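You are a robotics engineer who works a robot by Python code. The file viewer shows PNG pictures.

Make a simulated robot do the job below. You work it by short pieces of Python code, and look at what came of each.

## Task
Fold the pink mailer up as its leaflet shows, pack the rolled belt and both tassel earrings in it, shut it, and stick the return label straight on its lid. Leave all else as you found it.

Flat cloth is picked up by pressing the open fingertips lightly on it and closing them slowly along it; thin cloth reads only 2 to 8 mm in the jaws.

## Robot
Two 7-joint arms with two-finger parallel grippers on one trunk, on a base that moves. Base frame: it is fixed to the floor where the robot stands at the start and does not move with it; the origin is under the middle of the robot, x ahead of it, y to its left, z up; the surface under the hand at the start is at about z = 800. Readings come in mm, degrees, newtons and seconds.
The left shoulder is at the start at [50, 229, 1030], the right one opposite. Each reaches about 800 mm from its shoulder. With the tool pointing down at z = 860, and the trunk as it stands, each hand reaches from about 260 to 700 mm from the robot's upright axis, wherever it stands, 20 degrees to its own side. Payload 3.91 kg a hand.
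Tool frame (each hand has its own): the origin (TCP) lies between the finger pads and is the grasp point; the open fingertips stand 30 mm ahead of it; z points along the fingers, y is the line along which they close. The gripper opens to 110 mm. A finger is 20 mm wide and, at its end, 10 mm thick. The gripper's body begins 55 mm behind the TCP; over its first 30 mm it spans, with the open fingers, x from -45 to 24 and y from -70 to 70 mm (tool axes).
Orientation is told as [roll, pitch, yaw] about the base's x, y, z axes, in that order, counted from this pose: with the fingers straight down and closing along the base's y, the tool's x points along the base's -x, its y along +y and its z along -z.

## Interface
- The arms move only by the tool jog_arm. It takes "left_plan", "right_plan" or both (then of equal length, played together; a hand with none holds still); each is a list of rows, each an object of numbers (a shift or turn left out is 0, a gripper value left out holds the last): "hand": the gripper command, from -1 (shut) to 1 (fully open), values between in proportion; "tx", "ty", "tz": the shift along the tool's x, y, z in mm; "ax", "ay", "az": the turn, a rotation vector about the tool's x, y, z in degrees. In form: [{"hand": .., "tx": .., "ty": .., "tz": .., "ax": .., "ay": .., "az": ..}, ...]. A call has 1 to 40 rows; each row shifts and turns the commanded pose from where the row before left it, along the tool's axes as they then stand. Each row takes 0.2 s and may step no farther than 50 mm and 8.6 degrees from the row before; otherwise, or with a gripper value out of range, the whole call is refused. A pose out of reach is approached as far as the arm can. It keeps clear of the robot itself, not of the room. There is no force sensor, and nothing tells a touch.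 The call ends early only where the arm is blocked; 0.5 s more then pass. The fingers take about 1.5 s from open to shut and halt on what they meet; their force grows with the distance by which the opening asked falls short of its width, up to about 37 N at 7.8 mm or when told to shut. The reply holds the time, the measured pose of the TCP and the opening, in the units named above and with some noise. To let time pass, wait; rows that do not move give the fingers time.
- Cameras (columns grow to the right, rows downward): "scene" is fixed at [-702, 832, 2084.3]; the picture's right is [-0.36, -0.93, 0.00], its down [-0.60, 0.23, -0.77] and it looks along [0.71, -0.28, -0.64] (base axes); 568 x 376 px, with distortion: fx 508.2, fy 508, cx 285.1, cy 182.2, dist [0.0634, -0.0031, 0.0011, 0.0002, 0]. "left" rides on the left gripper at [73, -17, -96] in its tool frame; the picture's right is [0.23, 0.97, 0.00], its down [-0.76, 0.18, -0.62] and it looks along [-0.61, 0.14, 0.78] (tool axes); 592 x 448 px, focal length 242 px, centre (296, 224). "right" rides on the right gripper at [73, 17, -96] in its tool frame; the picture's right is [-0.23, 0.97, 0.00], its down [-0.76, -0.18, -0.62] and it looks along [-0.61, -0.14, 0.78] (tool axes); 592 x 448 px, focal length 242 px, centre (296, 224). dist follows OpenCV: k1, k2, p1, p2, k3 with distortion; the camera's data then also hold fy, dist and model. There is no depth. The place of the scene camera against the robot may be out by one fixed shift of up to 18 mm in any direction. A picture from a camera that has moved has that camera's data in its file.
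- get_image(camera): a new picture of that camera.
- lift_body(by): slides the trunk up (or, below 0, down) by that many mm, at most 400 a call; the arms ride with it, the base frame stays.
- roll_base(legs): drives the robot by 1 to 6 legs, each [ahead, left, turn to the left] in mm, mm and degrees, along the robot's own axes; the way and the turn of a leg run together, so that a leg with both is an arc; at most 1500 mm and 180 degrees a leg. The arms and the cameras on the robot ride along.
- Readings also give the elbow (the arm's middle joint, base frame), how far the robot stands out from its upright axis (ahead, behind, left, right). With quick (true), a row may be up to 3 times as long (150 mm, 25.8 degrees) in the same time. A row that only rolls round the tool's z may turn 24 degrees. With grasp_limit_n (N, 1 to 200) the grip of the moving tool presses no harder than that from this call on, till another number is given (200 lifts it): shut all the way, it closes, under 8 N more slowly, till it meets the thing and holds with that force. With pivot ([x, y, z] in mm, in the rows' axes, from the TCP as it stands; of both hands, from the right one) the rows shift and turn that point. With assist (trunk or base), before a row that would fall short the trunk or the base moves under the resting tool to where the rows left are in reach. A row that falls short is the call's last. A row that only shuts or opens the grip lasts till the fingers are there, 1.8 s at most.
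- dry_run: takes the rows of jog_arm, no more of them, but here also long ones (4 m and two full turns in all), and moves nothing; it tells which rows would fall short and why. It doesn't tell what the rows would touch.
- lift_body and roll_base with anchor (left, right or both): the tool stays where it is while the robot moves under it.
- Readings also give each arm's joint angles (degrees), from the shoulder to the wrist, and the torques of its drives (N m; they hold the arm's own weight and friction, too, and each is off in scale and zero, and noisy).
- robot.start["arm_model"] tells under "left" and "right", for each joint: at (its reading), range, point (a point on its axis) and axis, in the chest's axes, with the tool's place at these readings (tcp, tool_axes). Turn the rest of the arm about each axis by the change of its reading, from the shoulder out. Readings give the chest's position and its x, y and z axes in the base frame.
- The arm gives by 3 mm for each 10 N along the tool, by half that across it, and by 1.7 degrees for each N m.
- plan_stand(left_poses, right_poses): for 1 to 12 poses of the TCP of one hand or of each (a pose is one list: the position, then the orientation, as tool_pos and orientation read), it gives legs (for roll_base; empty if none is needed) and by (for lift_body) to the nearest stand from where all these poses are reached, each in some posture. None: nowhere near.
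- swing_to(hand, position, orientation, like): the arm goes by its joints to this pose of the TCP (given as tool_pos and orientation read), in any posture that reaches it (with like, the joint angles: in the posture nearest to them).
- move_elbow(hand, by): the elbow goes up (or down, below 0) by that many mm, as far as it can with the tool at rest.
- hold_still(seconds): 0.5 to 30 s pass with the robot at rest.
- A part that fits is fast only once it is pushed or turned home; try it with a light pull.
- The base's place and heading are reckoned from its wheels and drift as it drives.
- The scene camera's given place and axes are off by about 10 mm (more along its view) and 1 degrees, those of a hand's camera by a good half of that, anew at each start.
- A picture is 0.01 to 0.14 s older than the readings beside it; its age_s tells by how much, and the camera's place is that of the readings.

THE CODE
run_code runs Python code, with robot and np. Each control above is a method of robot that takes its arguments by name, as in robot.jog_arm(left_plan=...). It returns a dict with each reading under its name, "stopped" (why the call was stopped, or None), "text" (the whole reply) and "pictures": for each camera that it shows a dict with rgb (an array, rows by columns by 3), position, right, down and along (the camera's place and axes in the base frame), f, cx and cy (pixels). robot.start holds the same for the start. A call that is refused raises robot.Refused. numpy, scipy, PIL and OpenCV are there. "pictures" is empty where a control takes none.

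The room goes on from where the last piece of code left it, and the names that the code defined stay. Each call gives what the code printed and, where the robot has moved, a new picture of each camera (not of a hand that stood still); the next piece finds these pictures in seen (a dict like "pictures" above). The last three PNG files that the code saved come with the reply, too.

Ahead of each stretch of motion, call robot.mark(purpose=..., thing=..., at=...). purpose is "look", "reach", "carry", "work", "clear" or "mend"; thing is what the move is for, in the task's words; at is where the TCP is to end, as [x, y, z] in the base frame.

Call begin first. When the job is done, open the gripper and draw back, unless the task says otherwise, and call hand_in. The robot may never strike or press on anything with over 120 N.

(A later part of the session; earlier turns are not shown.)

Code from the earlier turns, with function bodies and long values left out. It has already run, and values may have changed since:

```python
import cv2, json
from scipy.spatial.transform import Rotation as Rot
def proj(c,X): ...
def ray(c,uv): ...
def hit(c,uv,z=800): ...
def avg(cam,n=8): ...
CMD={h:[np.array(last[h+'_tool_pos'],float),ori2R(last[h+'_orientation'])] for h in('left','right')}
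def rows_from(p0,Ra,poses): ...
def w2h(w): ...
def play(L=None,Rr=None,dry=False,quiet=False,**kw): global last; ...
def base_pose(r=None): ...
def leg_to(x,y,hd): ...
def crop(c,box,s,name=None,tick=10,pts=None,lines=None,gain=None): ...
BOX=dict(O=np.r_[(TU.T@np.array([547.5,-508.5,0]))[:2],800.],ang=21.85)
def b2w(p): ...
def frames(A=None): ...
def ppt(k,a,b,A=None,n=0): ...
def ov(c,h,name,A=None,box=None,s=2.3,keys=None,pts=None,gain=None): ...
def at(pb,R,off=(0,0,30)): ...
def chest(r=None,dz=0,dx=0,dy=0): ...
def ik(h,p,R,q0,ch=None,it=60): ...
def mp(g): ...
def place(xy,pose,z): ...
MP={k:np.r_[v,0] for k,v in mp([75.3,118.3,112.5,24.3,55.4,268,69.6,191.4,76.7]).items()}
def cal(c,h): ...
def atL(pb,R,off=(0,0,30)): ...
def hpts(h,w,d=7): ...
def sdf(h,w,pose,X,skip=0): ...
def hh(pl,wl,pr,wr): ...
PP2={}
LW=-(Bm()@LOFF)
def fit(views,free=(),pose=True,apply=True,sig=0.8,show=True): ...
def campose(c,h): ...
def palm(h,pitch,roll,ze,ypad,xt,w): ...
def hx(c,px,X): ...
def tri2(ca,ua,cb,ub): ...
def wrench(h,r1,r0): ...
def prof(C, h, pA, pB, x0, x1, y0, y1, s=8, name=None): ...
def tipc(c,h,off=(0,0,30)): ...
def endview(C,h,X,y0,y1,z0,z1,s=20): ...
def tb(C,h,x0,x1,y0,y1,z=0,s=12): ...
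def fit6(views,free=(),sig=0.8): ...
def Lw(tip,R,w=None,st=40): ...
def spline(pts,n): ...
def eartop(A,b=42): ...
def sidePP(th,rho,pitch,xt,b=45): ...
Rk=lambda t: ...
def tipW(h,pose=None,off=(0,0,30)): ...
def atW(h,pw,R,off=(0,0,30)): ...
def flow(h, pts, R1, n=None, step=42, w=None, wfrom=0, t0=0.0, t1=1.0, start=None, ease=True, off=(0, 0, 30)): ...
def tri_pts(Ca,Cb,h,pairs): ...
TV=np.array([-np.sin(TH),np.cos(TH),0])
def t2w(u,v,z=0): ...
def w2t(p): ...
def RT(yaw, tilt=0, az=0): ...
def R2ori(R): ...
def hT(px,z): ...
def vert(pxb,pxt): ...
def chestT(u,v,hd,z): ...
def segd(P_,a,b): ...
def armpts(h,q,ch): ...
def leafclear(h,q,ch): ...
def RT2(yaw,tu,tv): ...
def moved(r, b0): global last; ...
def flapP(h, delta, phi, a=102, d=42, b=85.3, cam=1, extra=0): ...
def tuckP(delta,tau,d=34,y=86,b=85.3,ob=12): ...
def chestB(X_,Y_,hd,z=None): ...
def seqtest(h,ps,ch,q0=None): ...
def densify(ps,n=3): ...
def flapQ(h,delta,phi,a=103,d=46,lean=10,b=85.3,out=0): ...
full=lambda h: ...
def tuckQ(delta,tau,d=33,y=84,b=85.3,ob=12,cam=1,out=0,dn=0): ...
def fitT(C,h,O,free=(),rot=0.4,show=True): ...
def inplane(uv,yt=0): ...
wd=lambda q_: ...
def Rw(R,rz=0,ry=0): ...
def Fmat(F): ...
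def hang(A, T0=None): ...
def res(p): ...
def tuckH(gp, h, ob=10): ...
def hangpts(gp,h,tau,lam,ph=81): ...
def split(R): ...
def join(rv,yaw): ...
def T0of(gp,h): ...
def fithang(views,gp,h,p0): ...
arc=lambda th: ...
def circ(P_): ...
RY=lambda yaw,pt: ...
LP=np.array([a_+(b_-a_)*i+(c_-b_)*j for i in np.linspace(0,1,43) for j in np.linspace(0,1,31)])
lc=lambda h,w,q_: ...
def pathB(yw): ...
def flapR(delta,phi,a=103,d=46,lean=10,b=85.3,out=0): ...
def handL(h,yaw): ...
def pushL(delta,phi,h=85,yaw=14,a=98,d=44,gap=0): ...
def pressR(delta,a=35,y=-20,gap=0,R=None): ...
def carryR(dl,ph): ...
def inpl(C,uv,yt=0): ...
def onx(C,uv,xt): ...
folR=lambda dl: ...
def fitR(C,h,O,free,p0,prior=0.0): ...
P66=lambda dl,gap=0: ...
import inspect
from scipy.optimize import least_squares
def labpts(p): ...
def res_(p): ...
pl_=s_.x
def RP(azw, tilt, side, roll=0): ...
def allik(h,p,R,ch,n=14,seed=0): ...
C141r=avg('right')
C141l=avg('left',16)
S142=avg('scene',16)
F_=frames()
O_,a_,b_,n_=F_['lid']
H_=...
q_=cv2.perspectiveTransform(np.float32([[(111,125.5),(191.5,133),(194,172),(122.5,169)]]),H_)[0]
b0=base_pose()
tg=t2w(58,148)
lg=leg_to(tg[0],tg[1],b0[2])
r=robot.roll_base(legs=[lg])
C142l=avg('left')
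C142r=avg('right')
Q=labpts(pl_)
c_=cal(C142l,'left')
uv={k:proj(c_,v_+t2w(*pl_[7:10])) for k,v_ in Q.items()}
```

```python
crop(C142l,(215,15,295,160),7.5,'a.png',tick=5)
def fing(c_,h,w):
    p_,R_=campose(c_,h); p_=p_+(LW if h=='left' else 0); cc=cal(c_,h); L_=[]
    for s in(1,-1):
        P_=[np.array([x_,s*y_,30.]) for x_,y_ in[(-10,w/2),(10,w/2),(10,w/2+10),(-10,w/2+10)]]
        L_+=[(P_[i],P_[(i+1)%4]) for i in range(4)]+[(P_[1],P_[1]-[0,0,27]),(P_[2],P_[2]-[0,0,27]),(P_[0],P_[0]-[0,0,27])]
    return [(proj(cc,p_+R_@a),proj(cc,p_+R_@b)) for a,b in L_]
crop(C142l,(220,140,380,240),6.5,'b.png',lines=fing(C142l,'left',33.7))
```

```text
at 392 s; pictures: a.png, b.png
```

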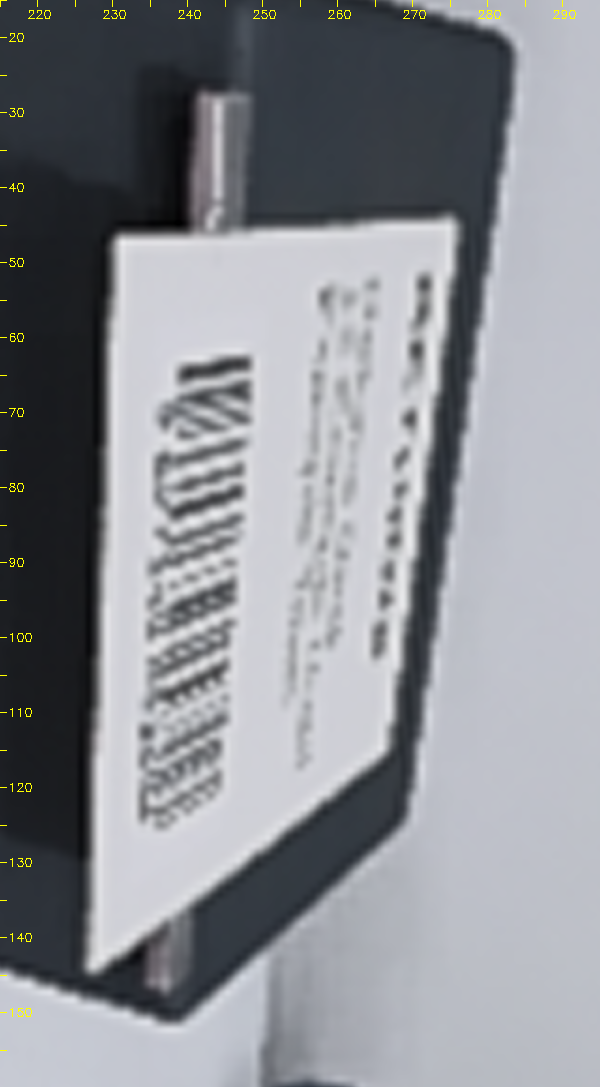

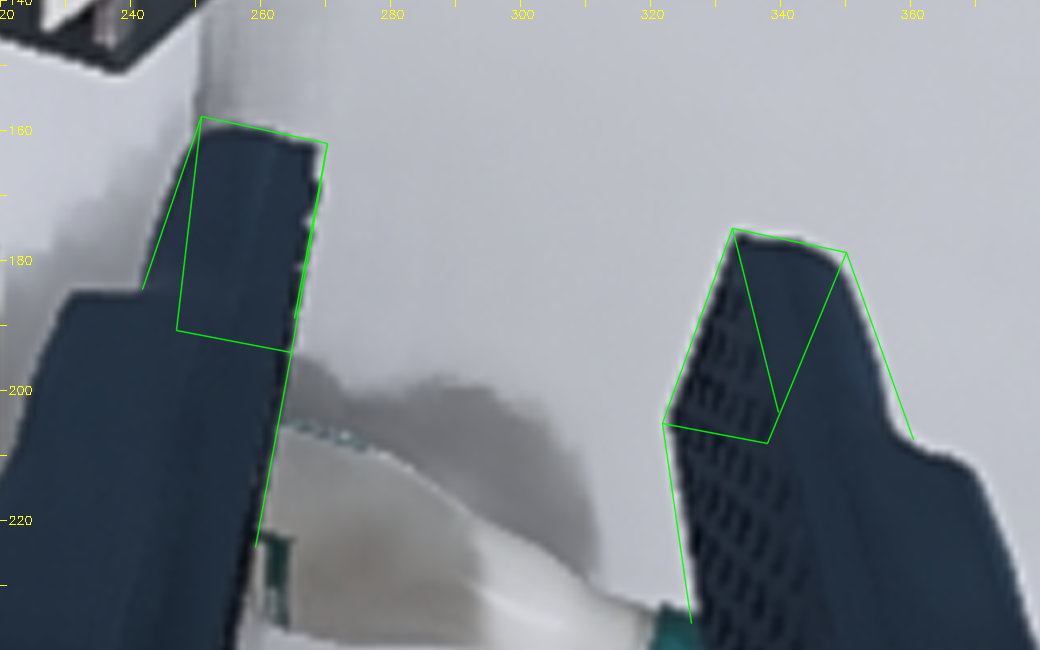

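```python
def fitlab(views,p0,pit_sig=1.0,show=True):
    def res(p):
        Q=labpts([p[0],p[1],p[2],p[3],75,112.4,p[4]]); r=[]
        for C_,h,O in views:
            for k,uv in O.items(): r+=list((proj(cal(C_,h),Q[k])-uv)/0.5)
        return np.array(r+[p[4]/pit_sig])
    s=least_squares(res,p0)
    if show: print(s.x.round(1),np.sqrt(np.diag(np.linalg.inv(s.jac.T@s.jac))).round(1),s.fun.round(1))
    return s.x
V1=(C142l,'left',dict(nl=(230.2,46.3),fl=(276.3,43.7),fr=(266.8,115.4),nr=(226.3,145.5)))
p1=fitlab([V1],[700,540,875,-3,0])
c_=cal(C142l,'left')
print('bar',[w2t(hit(c_,uv,p1[2]-0.5)).round(1) for uv in[(244,27.3),(248.3,27.3),(237.5,147.3)]],'foot',[w2t(hit(c_,uv,802)).round(1) for uv in[(177.5,132)]])
for h,cc in(('left',C142l),('right',C142r)): CMD[h]=list(campose(cc,h))
print(w2t(tipW('left')), CMD['left'][1].round(3))
```

```text
[663.6 558.  877.1  -1.4   0.7] [1.3 0.4 0.6 0.2 0.3] [-0.1 -0.1  0.1  0.  -0.4 -0.   0.3  0.1  0.7]
bar [array([689.3, 606.2, 876.6]), array([698. , 606.2, 876.6]), array([690.1, 507.7, 876.6])] foot [array([701.3, 497.7, 802. ])]
[580.4990108  554.55973691 956.7989921 ] [[-0.325  0.209  0.922]
 [ 0.946  0.072  0.317]
 [ 0.     0.975 -0.221]]
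at 392 s; pictures: none, as the robot has not moved
```

```python
LA=21.8+p1[3]; RL_=RP(LA,12,1); la_=np.array([np.cos(np.radians(LA)),np.sin(np.radians(LA)),0]); lo_=t2w(*p1[:3]); UP=np.array([0,0,1.])
Lp=flow('left',[lo_-58*la_+22*UP,lo_-22*la_+3*UP,lo_+16*la_+1*UP],RL_,n=8,t1=0.6)
for q_,o_ in zip(Lp,seqtest('left',Lp,chest())): print(w2t(tipW('left',q_[:2])).round(),o_[0].round().astype(int),round(o_[1],1),w2t(b2w(o_[2])).round(),(hpts('left',34)@q_[1].T+q_[0])[:,2].min().round())
d_=robot.dry_run(left_plan=rows_from(*CMD['left'],Lp))['text']; print(d_)
if 'every row is in reach' in d_:
    robot.mark(purpose='reach',thing='return label',at=[float(a) for a in Lp[-1][0]])
    r=play(Lp)
    C143l=avg('left'); Q=labpts([*p1[:4],75,112.4,p1[4]]); c_=cal(C143l,'left'); uv={k:proj(c_,v_) for k,v_ in Q.items()}; print(uv)
    crop(C143l,(200,40,400,260),5,'a.png',lines=[(uv[a],uv[b]) for a,b in[('nl','nr'),('nr','fr'),('fr','fl'),('fl','nl')]])
```

```text
[583. 556. 947.] [ 68  73 -95 109 -30 -29  23] 0.0 [ 123.  693. 1111.] 910.0
[589. 557. 927.] [ 59  71 -87 106 -34 -28  24] 0.0 [ 127.  689. 1093.] 890.0
[598. 559. 909.] [ 56  68 -86 102 -38 -28  28] 0.0 [ 136.  684. 1080.] 872.0
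[611. 559. 894.] [ 54  65 -84  98 -41 -28  30] 0.0 [ 149.  678. 1067.] 856.0
[629. 559. 884.] [ 54  61 -83  93 -42 -26  30] 0.0 [ 163.  669. 1056.] 846.0
[649. 558. 879.] [ 54  57 -82  88 -43 -25  31] 0.0 [ 178.  661. 1048.] 841.0
[669. 558. 878.] [ 55  54 -81  83 -43 -22  30] 0.0 [ 193.  652. 1042.] 840.0
[680. 558. 878.] [ 55  52 -81  80 -43 -21  30] 0.0 [ 200.  647. 1039.] 840.0
every row is in reach
left pos [397.2 760.8 884.8] ori [78.1, 0.2, -69.3] w 33.7 | err [ 1.3 -1.5  2.2] [ 0.2 -0.   0.3] q [73, 51, -108, 80, -46, -30, 48]
right pos [ 350.5  377.3 1032.3] ori [0.2, -0.1, 15.1] w 0.1 | err [ 0.1  1.9 -0.1] [ 0.2 -0.1  0.2] q [116, 13, -108, 96, -66, 77, -88]
t 394.0 stopped None chest [-11.0, 165.5, 1156.4]
{'nl': array([312.37501192, 118.17115482]), 'nr': array([279.26464348, 248.40538346]), 'fl': array([335.84718022,  84.80615228]), 'fr': array([310.77572753, 171.77961063])}
at 394 s; pictures: scene, left, a.png
```

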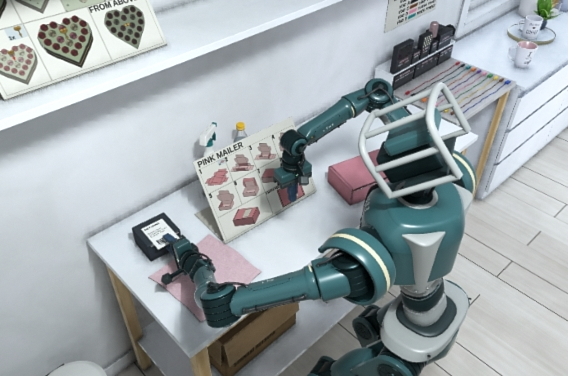

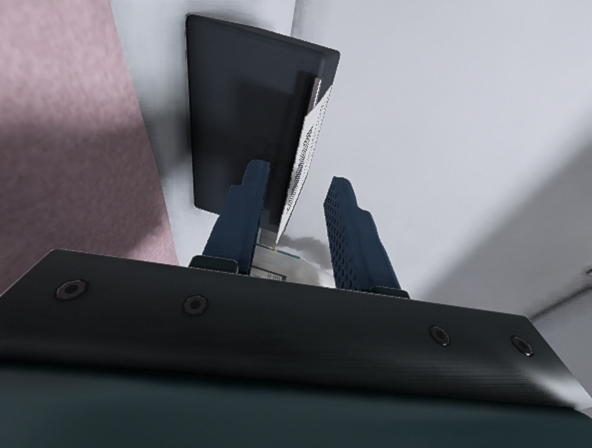

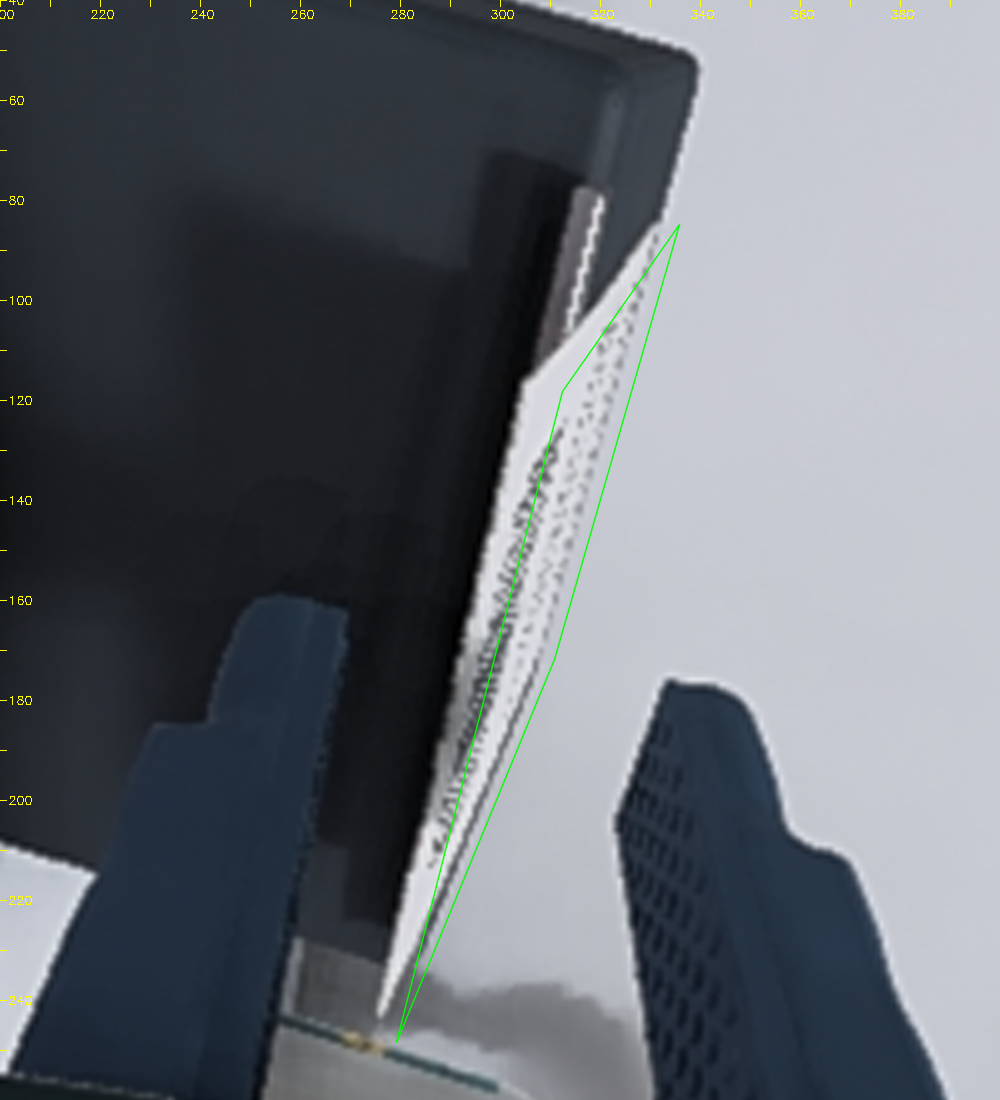

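```python
V2=(C143l,'left',dict(nl=(304.6,116.3),fl=(331.7,83.8),nr=(276,244)))
p2=fitlab([V2],p1,pit_sig=0.5)
pm,Rm=campose(C143l,'left'); tp=tipW('left',(pm,Rm)); print('tip',w2t(tp).round(1))
Q=labpts([*p2[:4],75,112.4,p2[4]]); print({k:(Rm.T@(v_-pm-LW)).round(1) for k,v_ in Q.items()})
C143r=avg('right'); S143=avg('scene',16)
crop(C143r,(480,130,592,290),6,'a.png'); crop(S143,(120,200,220,290),9,'b.png')
```

```text
[667.2 556.9 873.8  -1.1   0.5] [0.6 0.3 0.2 0.2 0.2] [ 1.2  0.4 -0.4 -0.2 -1.5 -0.3  1.1]
tip [678.9 555.8 877. ]
{'nl': array([38.3, -5.8, 19.1]), 'nr': array([-36.7,  -5.5,  19.2]), 'fl': array([ 38.6,  18.7, 128.8]), 'fr': array([-36.4,  19. , 128.9])}
at 394 s; pictures: a.png, b.png
```

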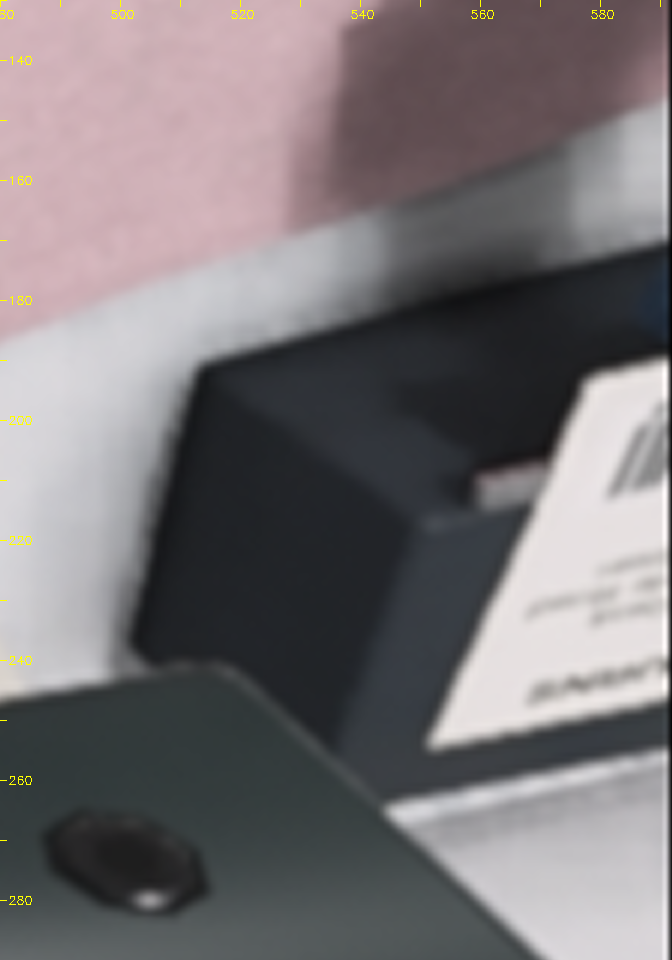

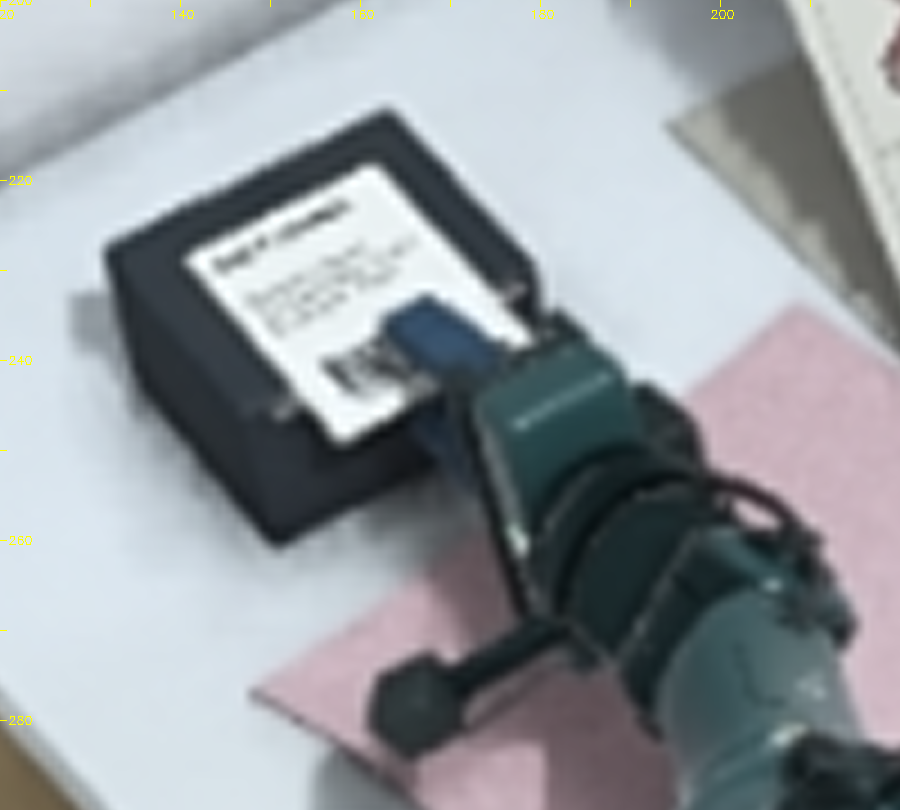

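```python
pc,Rc=CMD['left']; p_=pc+7*la_-2.2*UP+0.8*TV
robot.mark(purpose='reach',thing='return label',at=[float(a) for a in p_])
r=play([(p_,Rc,w2h(22)),(p_,Rc,-1)],grasp_limit_n=30); rg0=r
C144l=avg('left'); crop(C144l,(220,40,380,260),5,'a.png')
robot.mark(purpose='work',thing='return label',at=[float(a) for a in p_+18*UP+3*la_])
r=play([(p_+5*UP+0.3*la_,Rc,None),(p_+11*UP+1.2*la_,Rc,None),(p_+18*UP+3*la_,Rc,None)])
print(wrench('left',r,rg0))
C145l=avg('left'); crop(C145l,(200,20,380,260),4.6,'b.png')
```

```text
left pos [402.9 766.2 885.5] ori [78.7, 0.2, -69.2] w 0.2 | err [0.7 0.7 5.1] [ 0.4 -0.6  0.4] q [72, 50, -107, 78, -48, -29, 50]
right pos [ 350.8  375.  1033.6] ori [0.2, -0.2, 15.1] w 0.1 | err [ 0.4 -0.4  1.2] [ 0.2 -0.2  0.2] q [116, 13, -108, 96, -66, 77, -88]
t 395.3 stopped None chest [-10.9, 164.5, 1156.3]
left pos [406.  766.9 899.5] ori [78.0, 0.3, -69.3] w 0.1 | err [1.  0.4 1.1] [0.3 0.1 0.3] q [74, 51, -108, 79, -43, -28, 46]
right pos [ 350.3  376.7 1032.7] ori [0.2, -0.1, 15.1] w 0.1 | err [-0.1  1.3  0.3] [ 0.2 -0.1  0.2] q [116, 13, -108, 96, -66, 77, -88]
t 396.1 stopped None chest [-9.9, 164.1, 1156.3]
(array([-3.3, -0.2,  8.4]), array([-0.13,  0.29, -0.02]))
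at 396 s; pictures: scene, left, a.png, b.png
```

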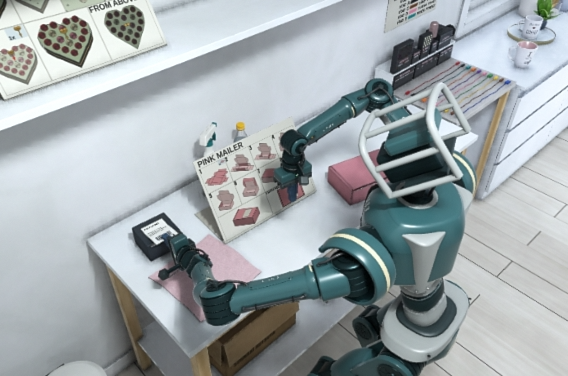

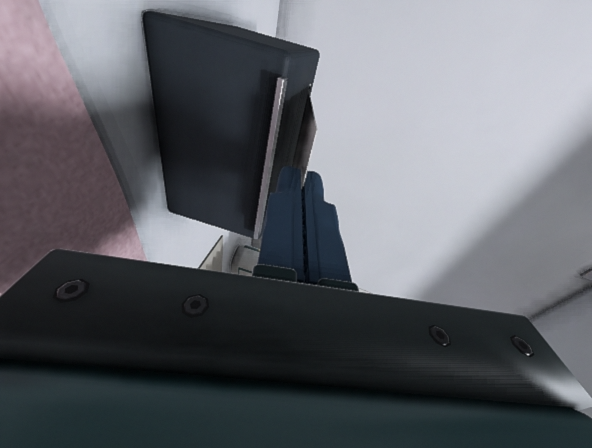

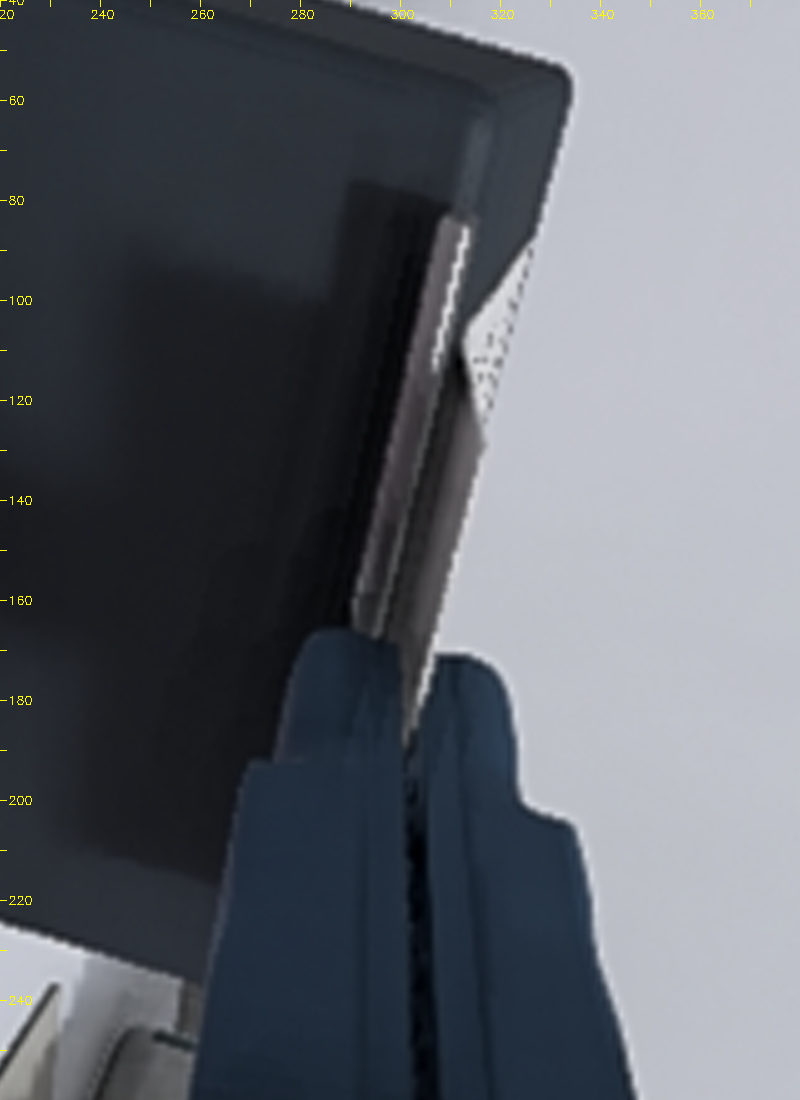

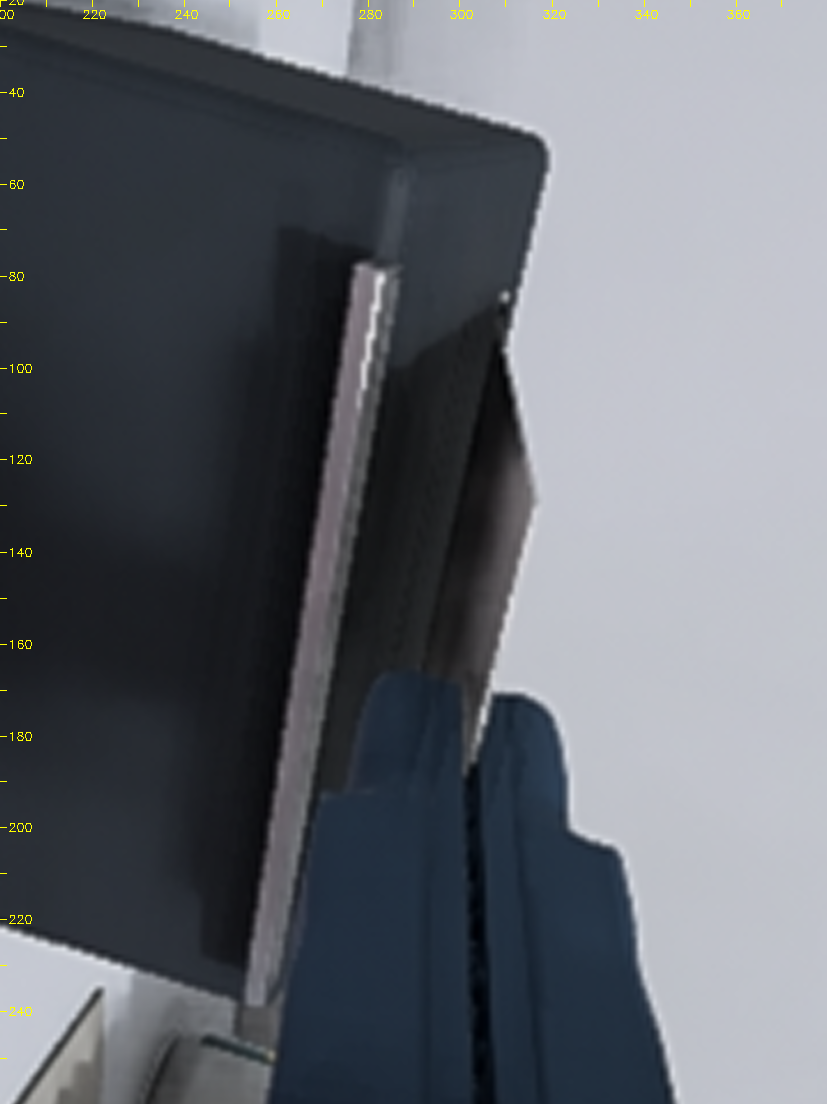

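```python
pc,Rc=CMD['left']
robot.mark(purpose='work',thing='return label',at=[float(a) for a in pc+70*UP+8*la_])
r=play([(pc+dz*UP+dx*la_,Rc,None) for dz,dx in[(8,2),(18,4.5),(30,7),(44,9),(58,9),(70,8)]])
C146l=avg('left'); crop(C146l,(160,20,380,260),4.6,'a.png')
C146r=avg('right'); S146=avg('scene',16)
crop(C146r,(480,130,592,290),6,'b.png'); crop(S146,(120,190,220,280),9,'c.png')
```

```text
left pos [411.7 771.2 968.9] ori [78.0, 0.3, -69.3] w 0.1 | err [-0.8  1.9  0.5] [0.3 0.1 0.3] q [86, 54, -111, 86, -27, -25, 34]
right pos [ 350.2  376.7 1032.7] ori [0.2, -0.1, 15.1] w 0.1 | err [-0.2  1.3  0.3] [ 0.2 -0.1  0.2] q [116, 13, -108, 96, -66, 77, -88]
t 397.7 stopped None chest [-10.0, 164.1, 1156.4]
at 398 s; pictures: scene, left, a.png, b.png, c.png
```

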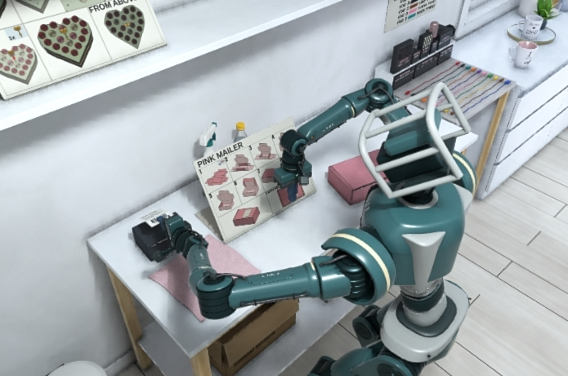

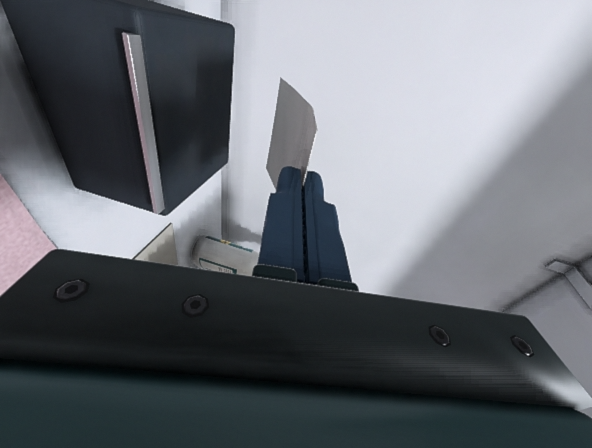

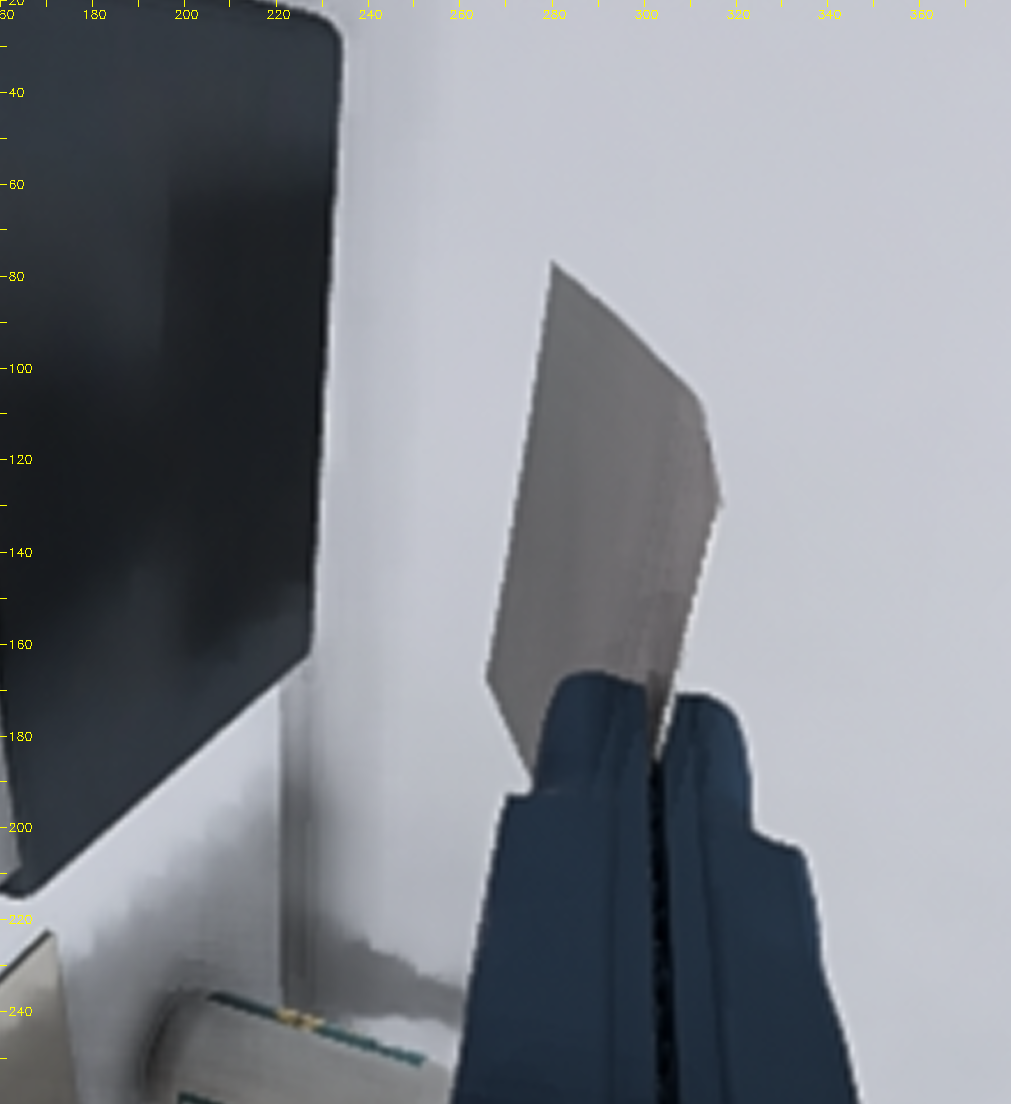

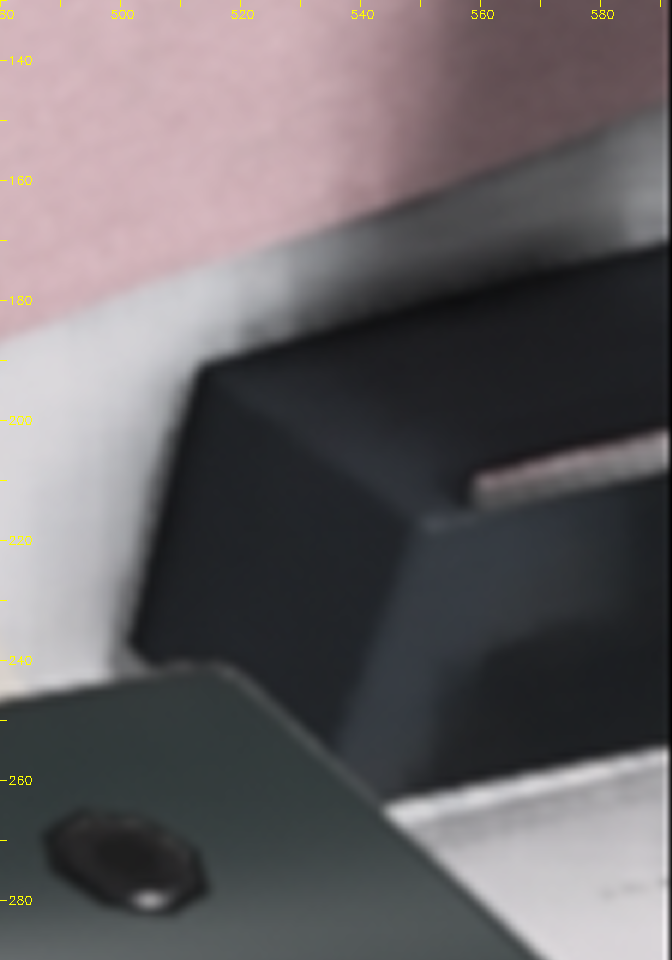

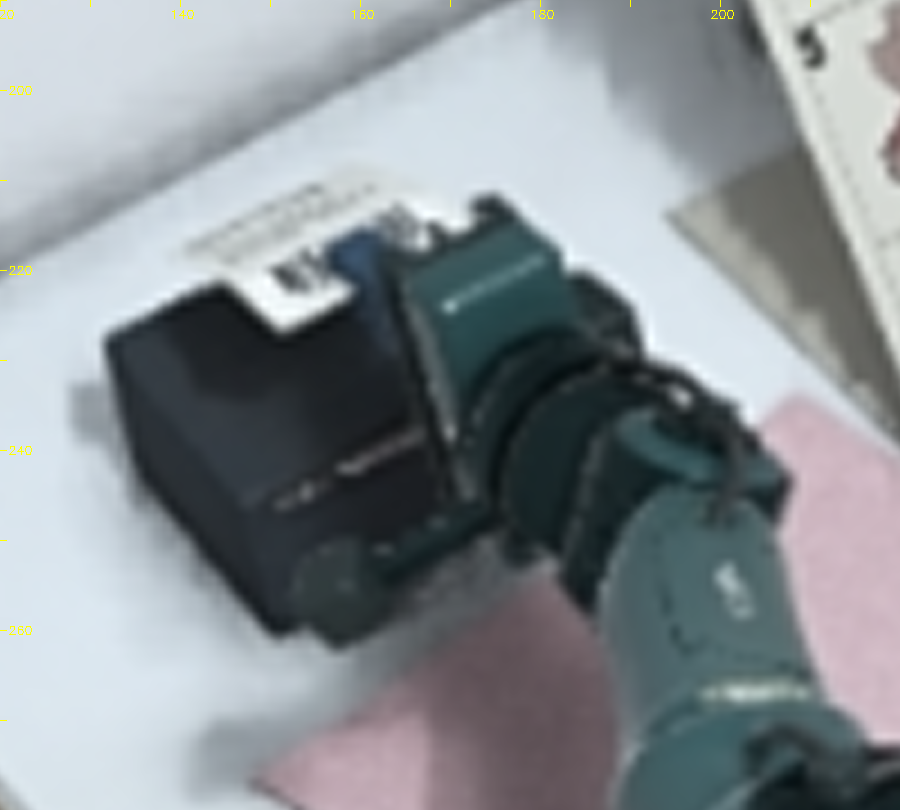

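```python
def toolray(c_,h,uv):
    p_,R_=campose(c_,h); p_=p_+(LW if h=='left' else 0); cc=cal(c_,h); return R_.T@(cc['position']-p_),R_.T@ray(cc,uv)
def toolx(c_,uv,x_):
    o_,d_=toolray(c_,'left',uv); return o_+d_*(x_-o_[0])/d_[0]
crop(C146l,(255,65,330,195),8.5,'a.png',tick=5,gain=2)
for x_ in(36,37.5,39):
    E=[toolx(C146l,uv,x_) for uv in[(316.8,128.7),(312,107),(296,90.5),(279.8,76.5)]]; fr=toolx(C146l,(265.8,167.5),x_-75)
    print(x_,np.round(E,1).tolist(),fr.round(1),np.linalg.norm(np.diff(E,axis=0),axis=1).round(1))
```

```text
36 [[36.0, -0.5, 14.4], [36.0, -0.6, 49.3], [36.0, -9.2, 81.5], [36.0, -21.3, 117.2]] [-39.  -20.8 120.3] [34.9 33.3 37.7]
37.5 [[37.5, -1.2, 9.2], [37.5, -1.4, 42.3], [37.5, -9.5, 72.9], [37.5, -21.0, 106.8]] [-37.5 -20.7 117.3] [33.1 31.6 35.7]
39 [[39.0, -2.0, 4.0], [39.0, -2.2, 35.4], [39.0, -9.9, 64.3], [39.0, -20.7, 96.4]] [-36.  -20.7 114.3] [31.3 29.9 33.8]
at 398 s; pictures: a.png
```

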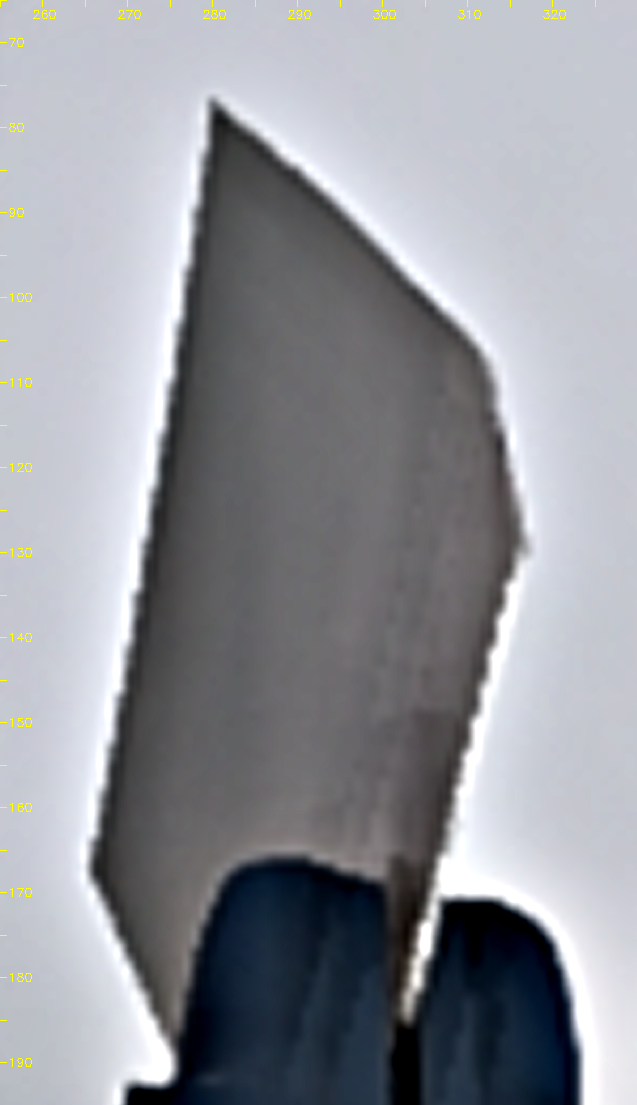

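```python
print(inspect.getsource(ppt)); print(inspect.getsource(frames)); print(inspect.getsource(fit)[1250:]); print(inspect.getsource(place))
ov(C146r,'right','a.png',box=(0,160,200,320),s=6)
ov(C141r,'right','b.png',box=(190,20,500,235),s=4.2,keys=['lid'])
```

```text
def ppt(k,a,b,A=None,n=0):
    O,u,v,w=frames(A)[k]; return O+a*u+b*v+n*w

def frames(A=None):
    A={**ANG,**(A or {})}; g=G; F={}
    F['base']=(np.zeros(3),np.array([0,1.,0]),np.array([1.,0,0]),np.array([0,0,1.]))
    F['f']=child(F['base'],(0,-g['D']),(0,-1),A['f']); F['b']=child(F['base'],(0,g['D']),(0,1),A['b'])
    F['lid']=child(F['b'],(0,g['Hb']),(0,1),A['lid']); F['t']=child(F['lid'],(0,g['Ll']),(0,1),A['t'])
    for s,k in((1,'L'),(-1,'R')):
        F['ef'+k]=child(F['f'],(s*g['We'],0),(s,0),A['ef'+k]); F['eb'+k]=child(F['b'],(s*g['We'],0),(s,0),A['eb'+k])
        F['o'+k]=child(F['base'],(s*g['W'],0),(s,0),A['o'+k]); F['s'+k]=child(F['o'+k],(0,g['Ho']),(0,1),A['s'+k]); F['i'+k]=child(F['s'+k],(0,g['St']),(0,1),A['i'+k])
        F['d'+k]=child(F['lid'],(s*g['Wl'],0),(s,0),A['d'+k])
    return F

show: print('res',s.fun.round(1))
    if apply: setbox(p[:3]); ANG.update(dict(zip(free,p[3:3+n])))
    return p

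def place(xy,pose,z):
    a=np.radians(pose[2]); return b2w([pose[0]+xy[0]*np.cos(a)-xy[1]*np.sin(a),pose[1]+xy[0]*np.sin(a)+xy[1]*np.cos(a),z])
at 398 s; pictures: a.png, b.png
```

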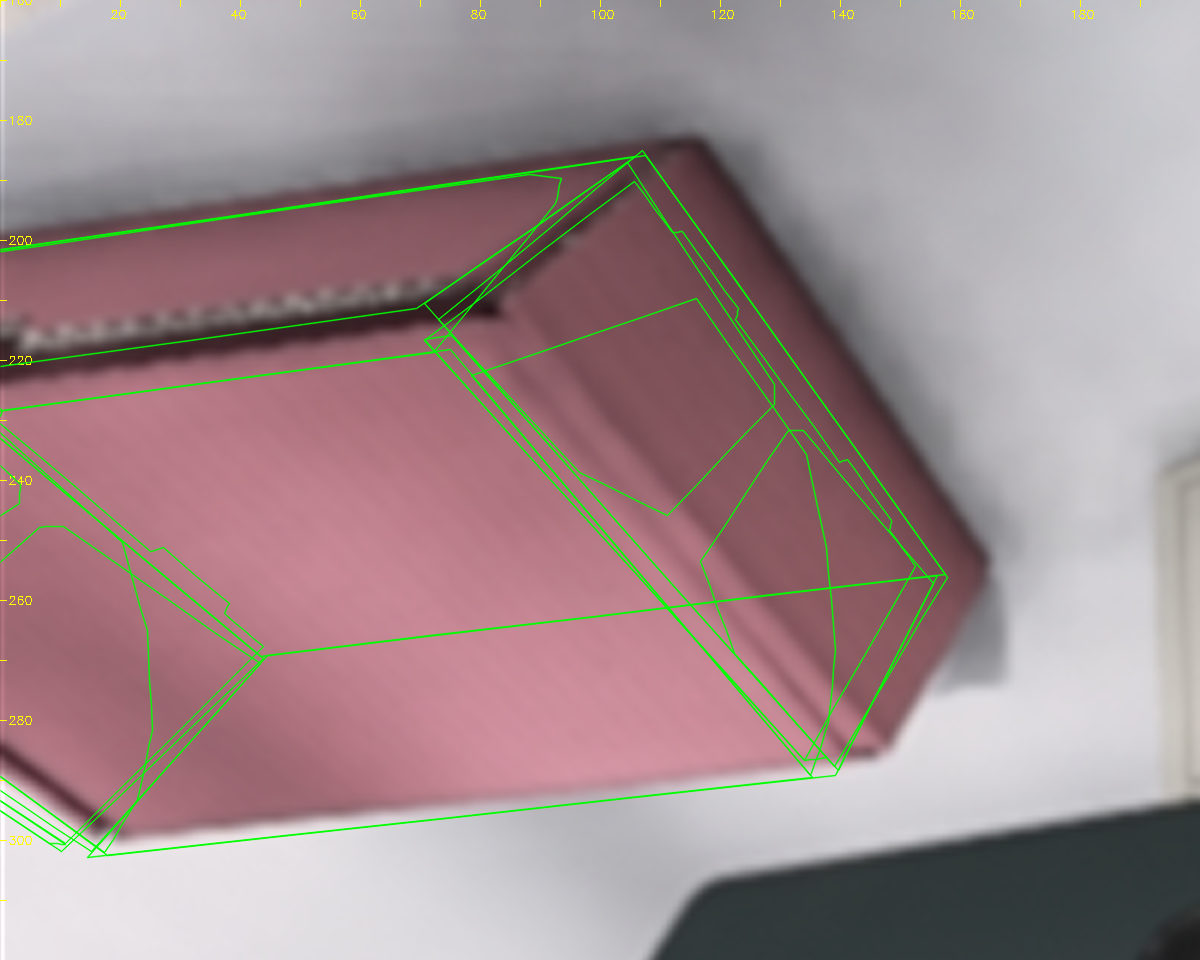

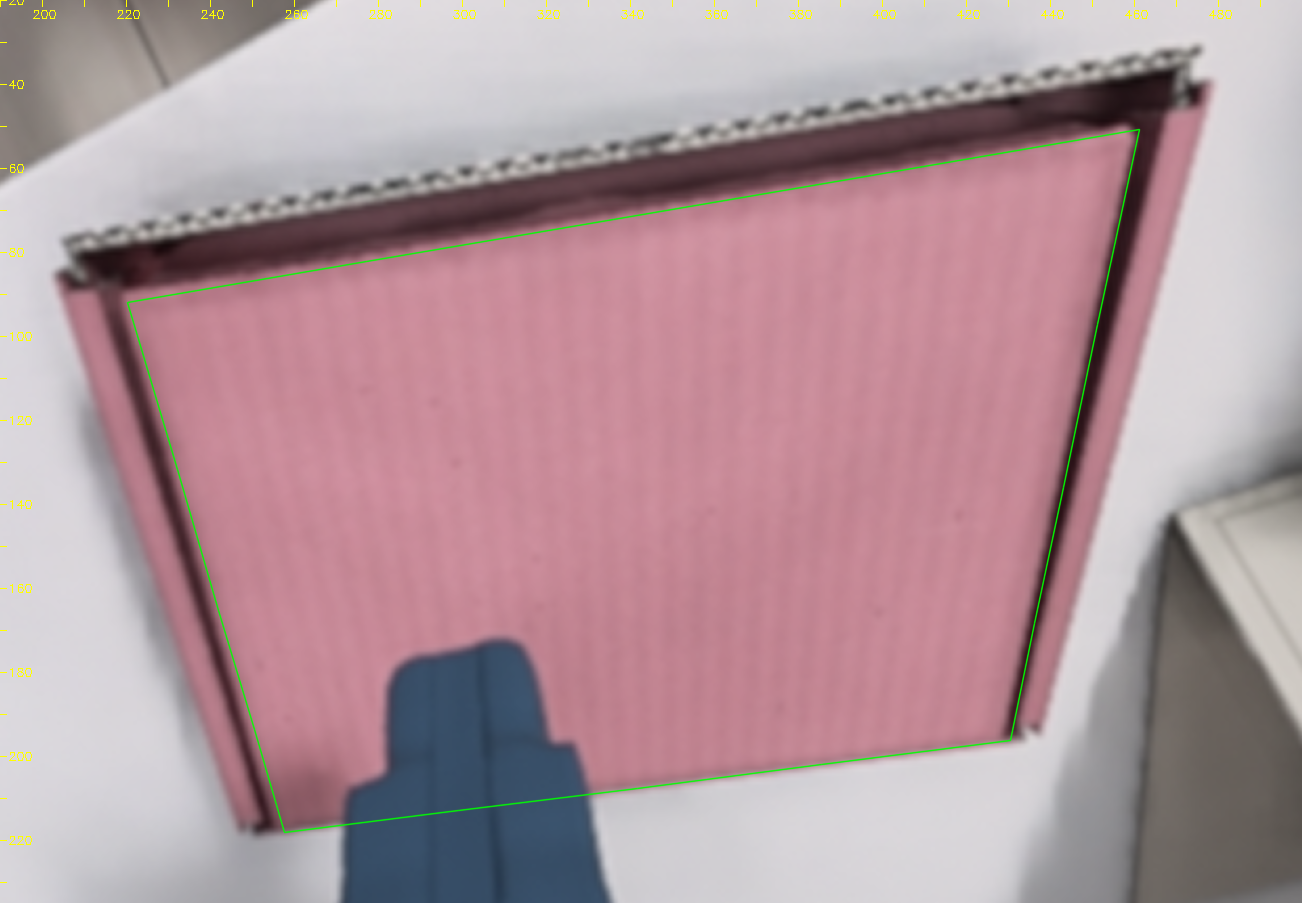

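```python
stand=b2w([-520,-95,0]); b0=base_pose(); sh_=np.r_[b0[:2]-stand[:2],0]+b2w([-6,14,0])*0
print(w2t(stand),w2t(sh_))
RLb=RP(BOX['ang'],12,1)
eL=b2w([-65,-19.5,172])+sh_; eR=b2w([45,-25,235])+sh_; print(w2t(eL),w2t(eR),w2t(tipW('right')))
Lp=flow('left',[t2w(620,520,985),t2w(540,350,985),eL],RLb,step=40,t0=0.15)
Rp=flow('right',[(tipW('right')+eR)/2+np.array([0,0,8]),eR],RY(0,0),n=9)
Rp=Rp+[Rp[-1]]*(len(Lp)-len(Rp))
LB=np.array([[x_,y_,z_] for x_ in(-39,-20,0,18,36) for y_,z_ in[(0,15),(0,51),(-10,86),(-21,121)]])
LPo=LP+t2w(-35,20,0)
for q_,o_,s_,o2 in zip(Lp,seqtest('left',Lp,chest()),Rp,seqtest('right',Rp,chest())):
    lw=LB@q_[1].T+q_[0]+LW
    print(w2t(tipW('left',q_[:2])).round(),o_[0].round().astype(int),round(o_[1],1),'label-leaf',np.linalg.norm(lw[:,None]-LPo[None],axis=2).min().round(),'hh',hh(q_,0,s_,0)[0],sdf('right',0,s_,lw)[0],'R',o2[0].round().astype(int),round(o2[1],1),sdf('right',0,s_,LPo)[0])
print(robot.dry_run(left_plan=rows_from(*CMD['left'],Lp),right_plan=rows_from(*CMD['right'],Rp))['text'])
# the work at the mailer from that stand
ch_=chestB(-520,-95,b0[2]-BOX['ang']); qL=o_[0]; qR=o2[0]
for pb in[(-23,-19.5,113),(-33,-19.5,82),(-90,-19.5,95)]:
    qL,e_,el=ik('left',atL(pb,RLb),RLb,qL,ch_); print('L',pb,qL.round(),round(e_,1),el.round())
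for pb in[(45,-19.5,72),(5,-19.5,70),(-35,-19.5,69)]:
    qR,e_,el=ik('right',at(pb,RY(0,0)),RY(0,0),qR,ch_); print('R',pb,qR.round(),round(e_,1),el.round())
```

```text
[ -13.32515834 -199.82270675  803.38559049] [ 65.29747091 354.80531457   0.        ]
[512.68689429 133.36492537 975.38559049] [ 619.08620505  104.91432486 1038.38559049] [ 464.72213386  218.46912151 1002.36337245]
[680. 551. 969.] [ 76  58 -97  91 -19 -25  18] 0.0 label-leaf 137.0 hh 252.1 311.8 R [ 113   15 -105   95  -69   80  -89] 0.0 203.8
[646. 537. 979.] [ 71  63 -90 101 -14 -29   9] 0.0 label-leaf 121.0 hh 243.7 290.5 R [ 112   17 -104   93  -69   82  -92] 0.0 190.2
[615. 516. 986.] [ 69  67 -88 110 -13 -33   7] 0.0 label-leaf 98.0 hh 237.0 273.9 R [ 112   19 -104   91  -69   84  -95] 0.0 176.3
[590. 487. 990.] [ 67  68 -88 118 -13 -39   5] 0.0 label-leaf 71.0 hh 223.6 255.9 R [ 112   21 -103   88  -70   86  -98] 0.0 161.9
[571. 453. 990.] [ 66  67 -87 123 -13 -45   4] 0.0 label-leaf 50.0 hh 210.6 236.3 R [ 111   22 -104   85  -70   87 -102] 0.0 146.5
[557. 417. 989.] [ 64  63 -87 127 -14 -51   2] 0.0 label-leaf 50.0 hh 202.6 220.8 R [ 111   23 -104   81  -70   88 -105] 0.0 130.5
[547. 381. 987.] [ 62  58 -87 130 -15 -58   0] 0.0 label-leaf 55.0 hh 190.3 207.7 R [ 110   23 -104   77  -71   89 -109] 0.0 114.0
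[539. 343. 985.] [ 61  52 -87 131 -15 -64  -2] 0.0 label-leaf 57.0 hh 180.7 190.0 R [ 110   23 -104   73  -71   90 -113] 0.0 97.0
[532. 305. 982.] [ 59  45 -87 131 -16 -70  -4] 0.0 label-leaf 60.0 hh 167.4 165.7 R [ 109   23 -104   70  -71   90 -114] 0.0 88.5
[526. 267. 981.] [ 57  38 -86 130 -18 -74  -7] 0.0 label-leaf 62.0 hh 150.4 136.5 R [ 109   23 -104   70  -71   91 -114] 0.0 88.5
[522. 229. 979.] [ 52  31 -84 128 -19 -77 -12] 0.0 label-leaf 63.0 hh 140.5 112.9 R [ 109   23 -104   70  -71   91 -114] 0.0 88.5
[518. 191. 977.] [ 47  23 -80 125 -22 -79 -17] 0.0 label-leaf 64.0 hh 124.2 99.3 R [ 109   23 -104   70  -71   91 -114] 0.0 88.5
[514. 153. 976.] [ 43  15 -78 121 -25 -79 -22] 0.0 label-leaf 64.0 hh 113.2 97.2 R [ 109   23 -104   70  -71   91 -114] 0.0 88.5
[513. 133. 975.] [ 42  12 -78 119 -26 -79 -23] 0.0 label-leaf 64.0 hh 111.4 96.8 R [ 109   23 -104   70  -71   91 -114] 0.0 88.5
every row is in reach
L (-23, -19.5, 113) [ 40.  11. -79. 105. -30. -67. -16.] 0.0 [-380.  246.  120.]
L (-33, -19.5, 82) [ 37.  12. -81. 103. -35. -65. -13.] 0.0 [-396.  244.  109.]
L (-90, -19.5, 95) [ 32.  16. -83. 115. -39. -72. -16.] 0.0 [-425.  256.   97.]
R (45, -19.5, 72) [  90.   24. -102.   72.  -86.   79. -112.] 0.0 [ -82. -286.  348.]
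R (5, -19.5, 70) [  90.   26. -102.   82.  -88.   79. -103.] 0.0 [ -82. -301.  349.]
R (-35, -19.5, 69) [  90.   28. -102.   92.  -90.   78.  -95.] 0.0 [ -83. -310.  349.]
at 398 s; pictures: scene
```

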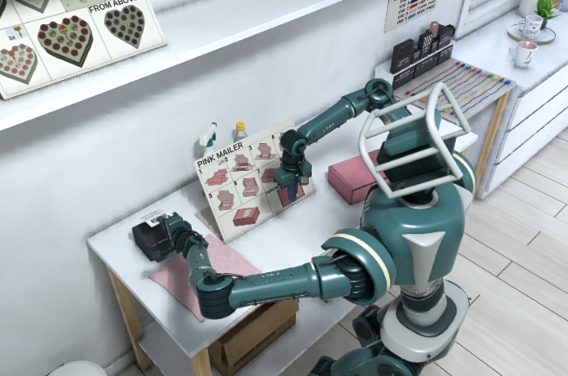

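```python
Lp=flow('left',[t2w(605,520,988),t2w(528,360,990),eL],RLb,step=40,t0=0.15)
Rp=flow('right',[(tipW('right')+eR)/2+np.array([0,0,8]),eR],RY(0,0),n=10); Rp=Rp+[Rp[-1]]*(len(Lp)-len(Rp))
d_=robot.dry_run(left_plan=rows_from(*CMD['left'],Lp),right_plan=rows_from(*CMD['right'],Rp))['text']; print(d_)
if 'every row is in reach' in d_:
    robot.mark(purpose='carry',thing='return label',at=[float(a) for a in Lp[-1][0]])
    r=play(Lp,Rp)
    if not r['stopped']:
        b0=base_pose(); tg=b2w([-523,-88,0]); lg=leg_to(tg[0],tg[1],b0[2]); print(lg)
        robot.mark(purpose='carry',thing='return label',at=[float(a) for a in CMD['left'][0]+np.r_[tg[:2]-b0[:2],0]])
        r=robot.roll_base(legs=[lg]); moved(r,b0); print(r['stopped'],w2t(base_pose()[:2]),base_pose())
        C147l=avg('left'); C147r=avg('right')
        for h,c_ in(('left',C147l),('right',C147r)):
            p_,R_=campose(c_,h); print(h,(p_-CMD[h][0]).round(1),np.degrees(Rot.from_matrix(R_@CMD[h][1].T).as_rotvec()).round(1))
        ov(C147r,'right','a.png',keys=['lid','f']); ov(C147l,'left','b.png',keys=['lid','f'])
```

```text
every row is in reach
left pos [398.1 311.8 981.5] ori [78.1, 0.3, -80.2] w 0.1 | err [1.1 0.1 1.7] [ 0.3 -0.   0.1] q [80, 9, -109, 119, -7, -91, 12]
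right pos [ 535.1  328.6 1069.3] ori [0.1, -0.1, 10.0] w 0.1 | err [-0.8  1.3  0.9] [ 0.1 -0.1  0.3] q [113, 22, -110, 70, -66, 87, -116]
t 401.1 stopped None chest [-10.7, 164.7, 1152.5]
[-118.53196714616783, -333.23679071400085, 0.0]
None [ -20.47732616 -197.9517343     0.        ] [  54.5 -191.4   30.4]
left [-0.4 -2.  -0. ] [ 0.3 -0.  -0.1]
right [-0.3 -2.   0.5] [-0.1 -0.2  0.2]
at 405 s; pictures: scene, right, left, a.png, b.png
```

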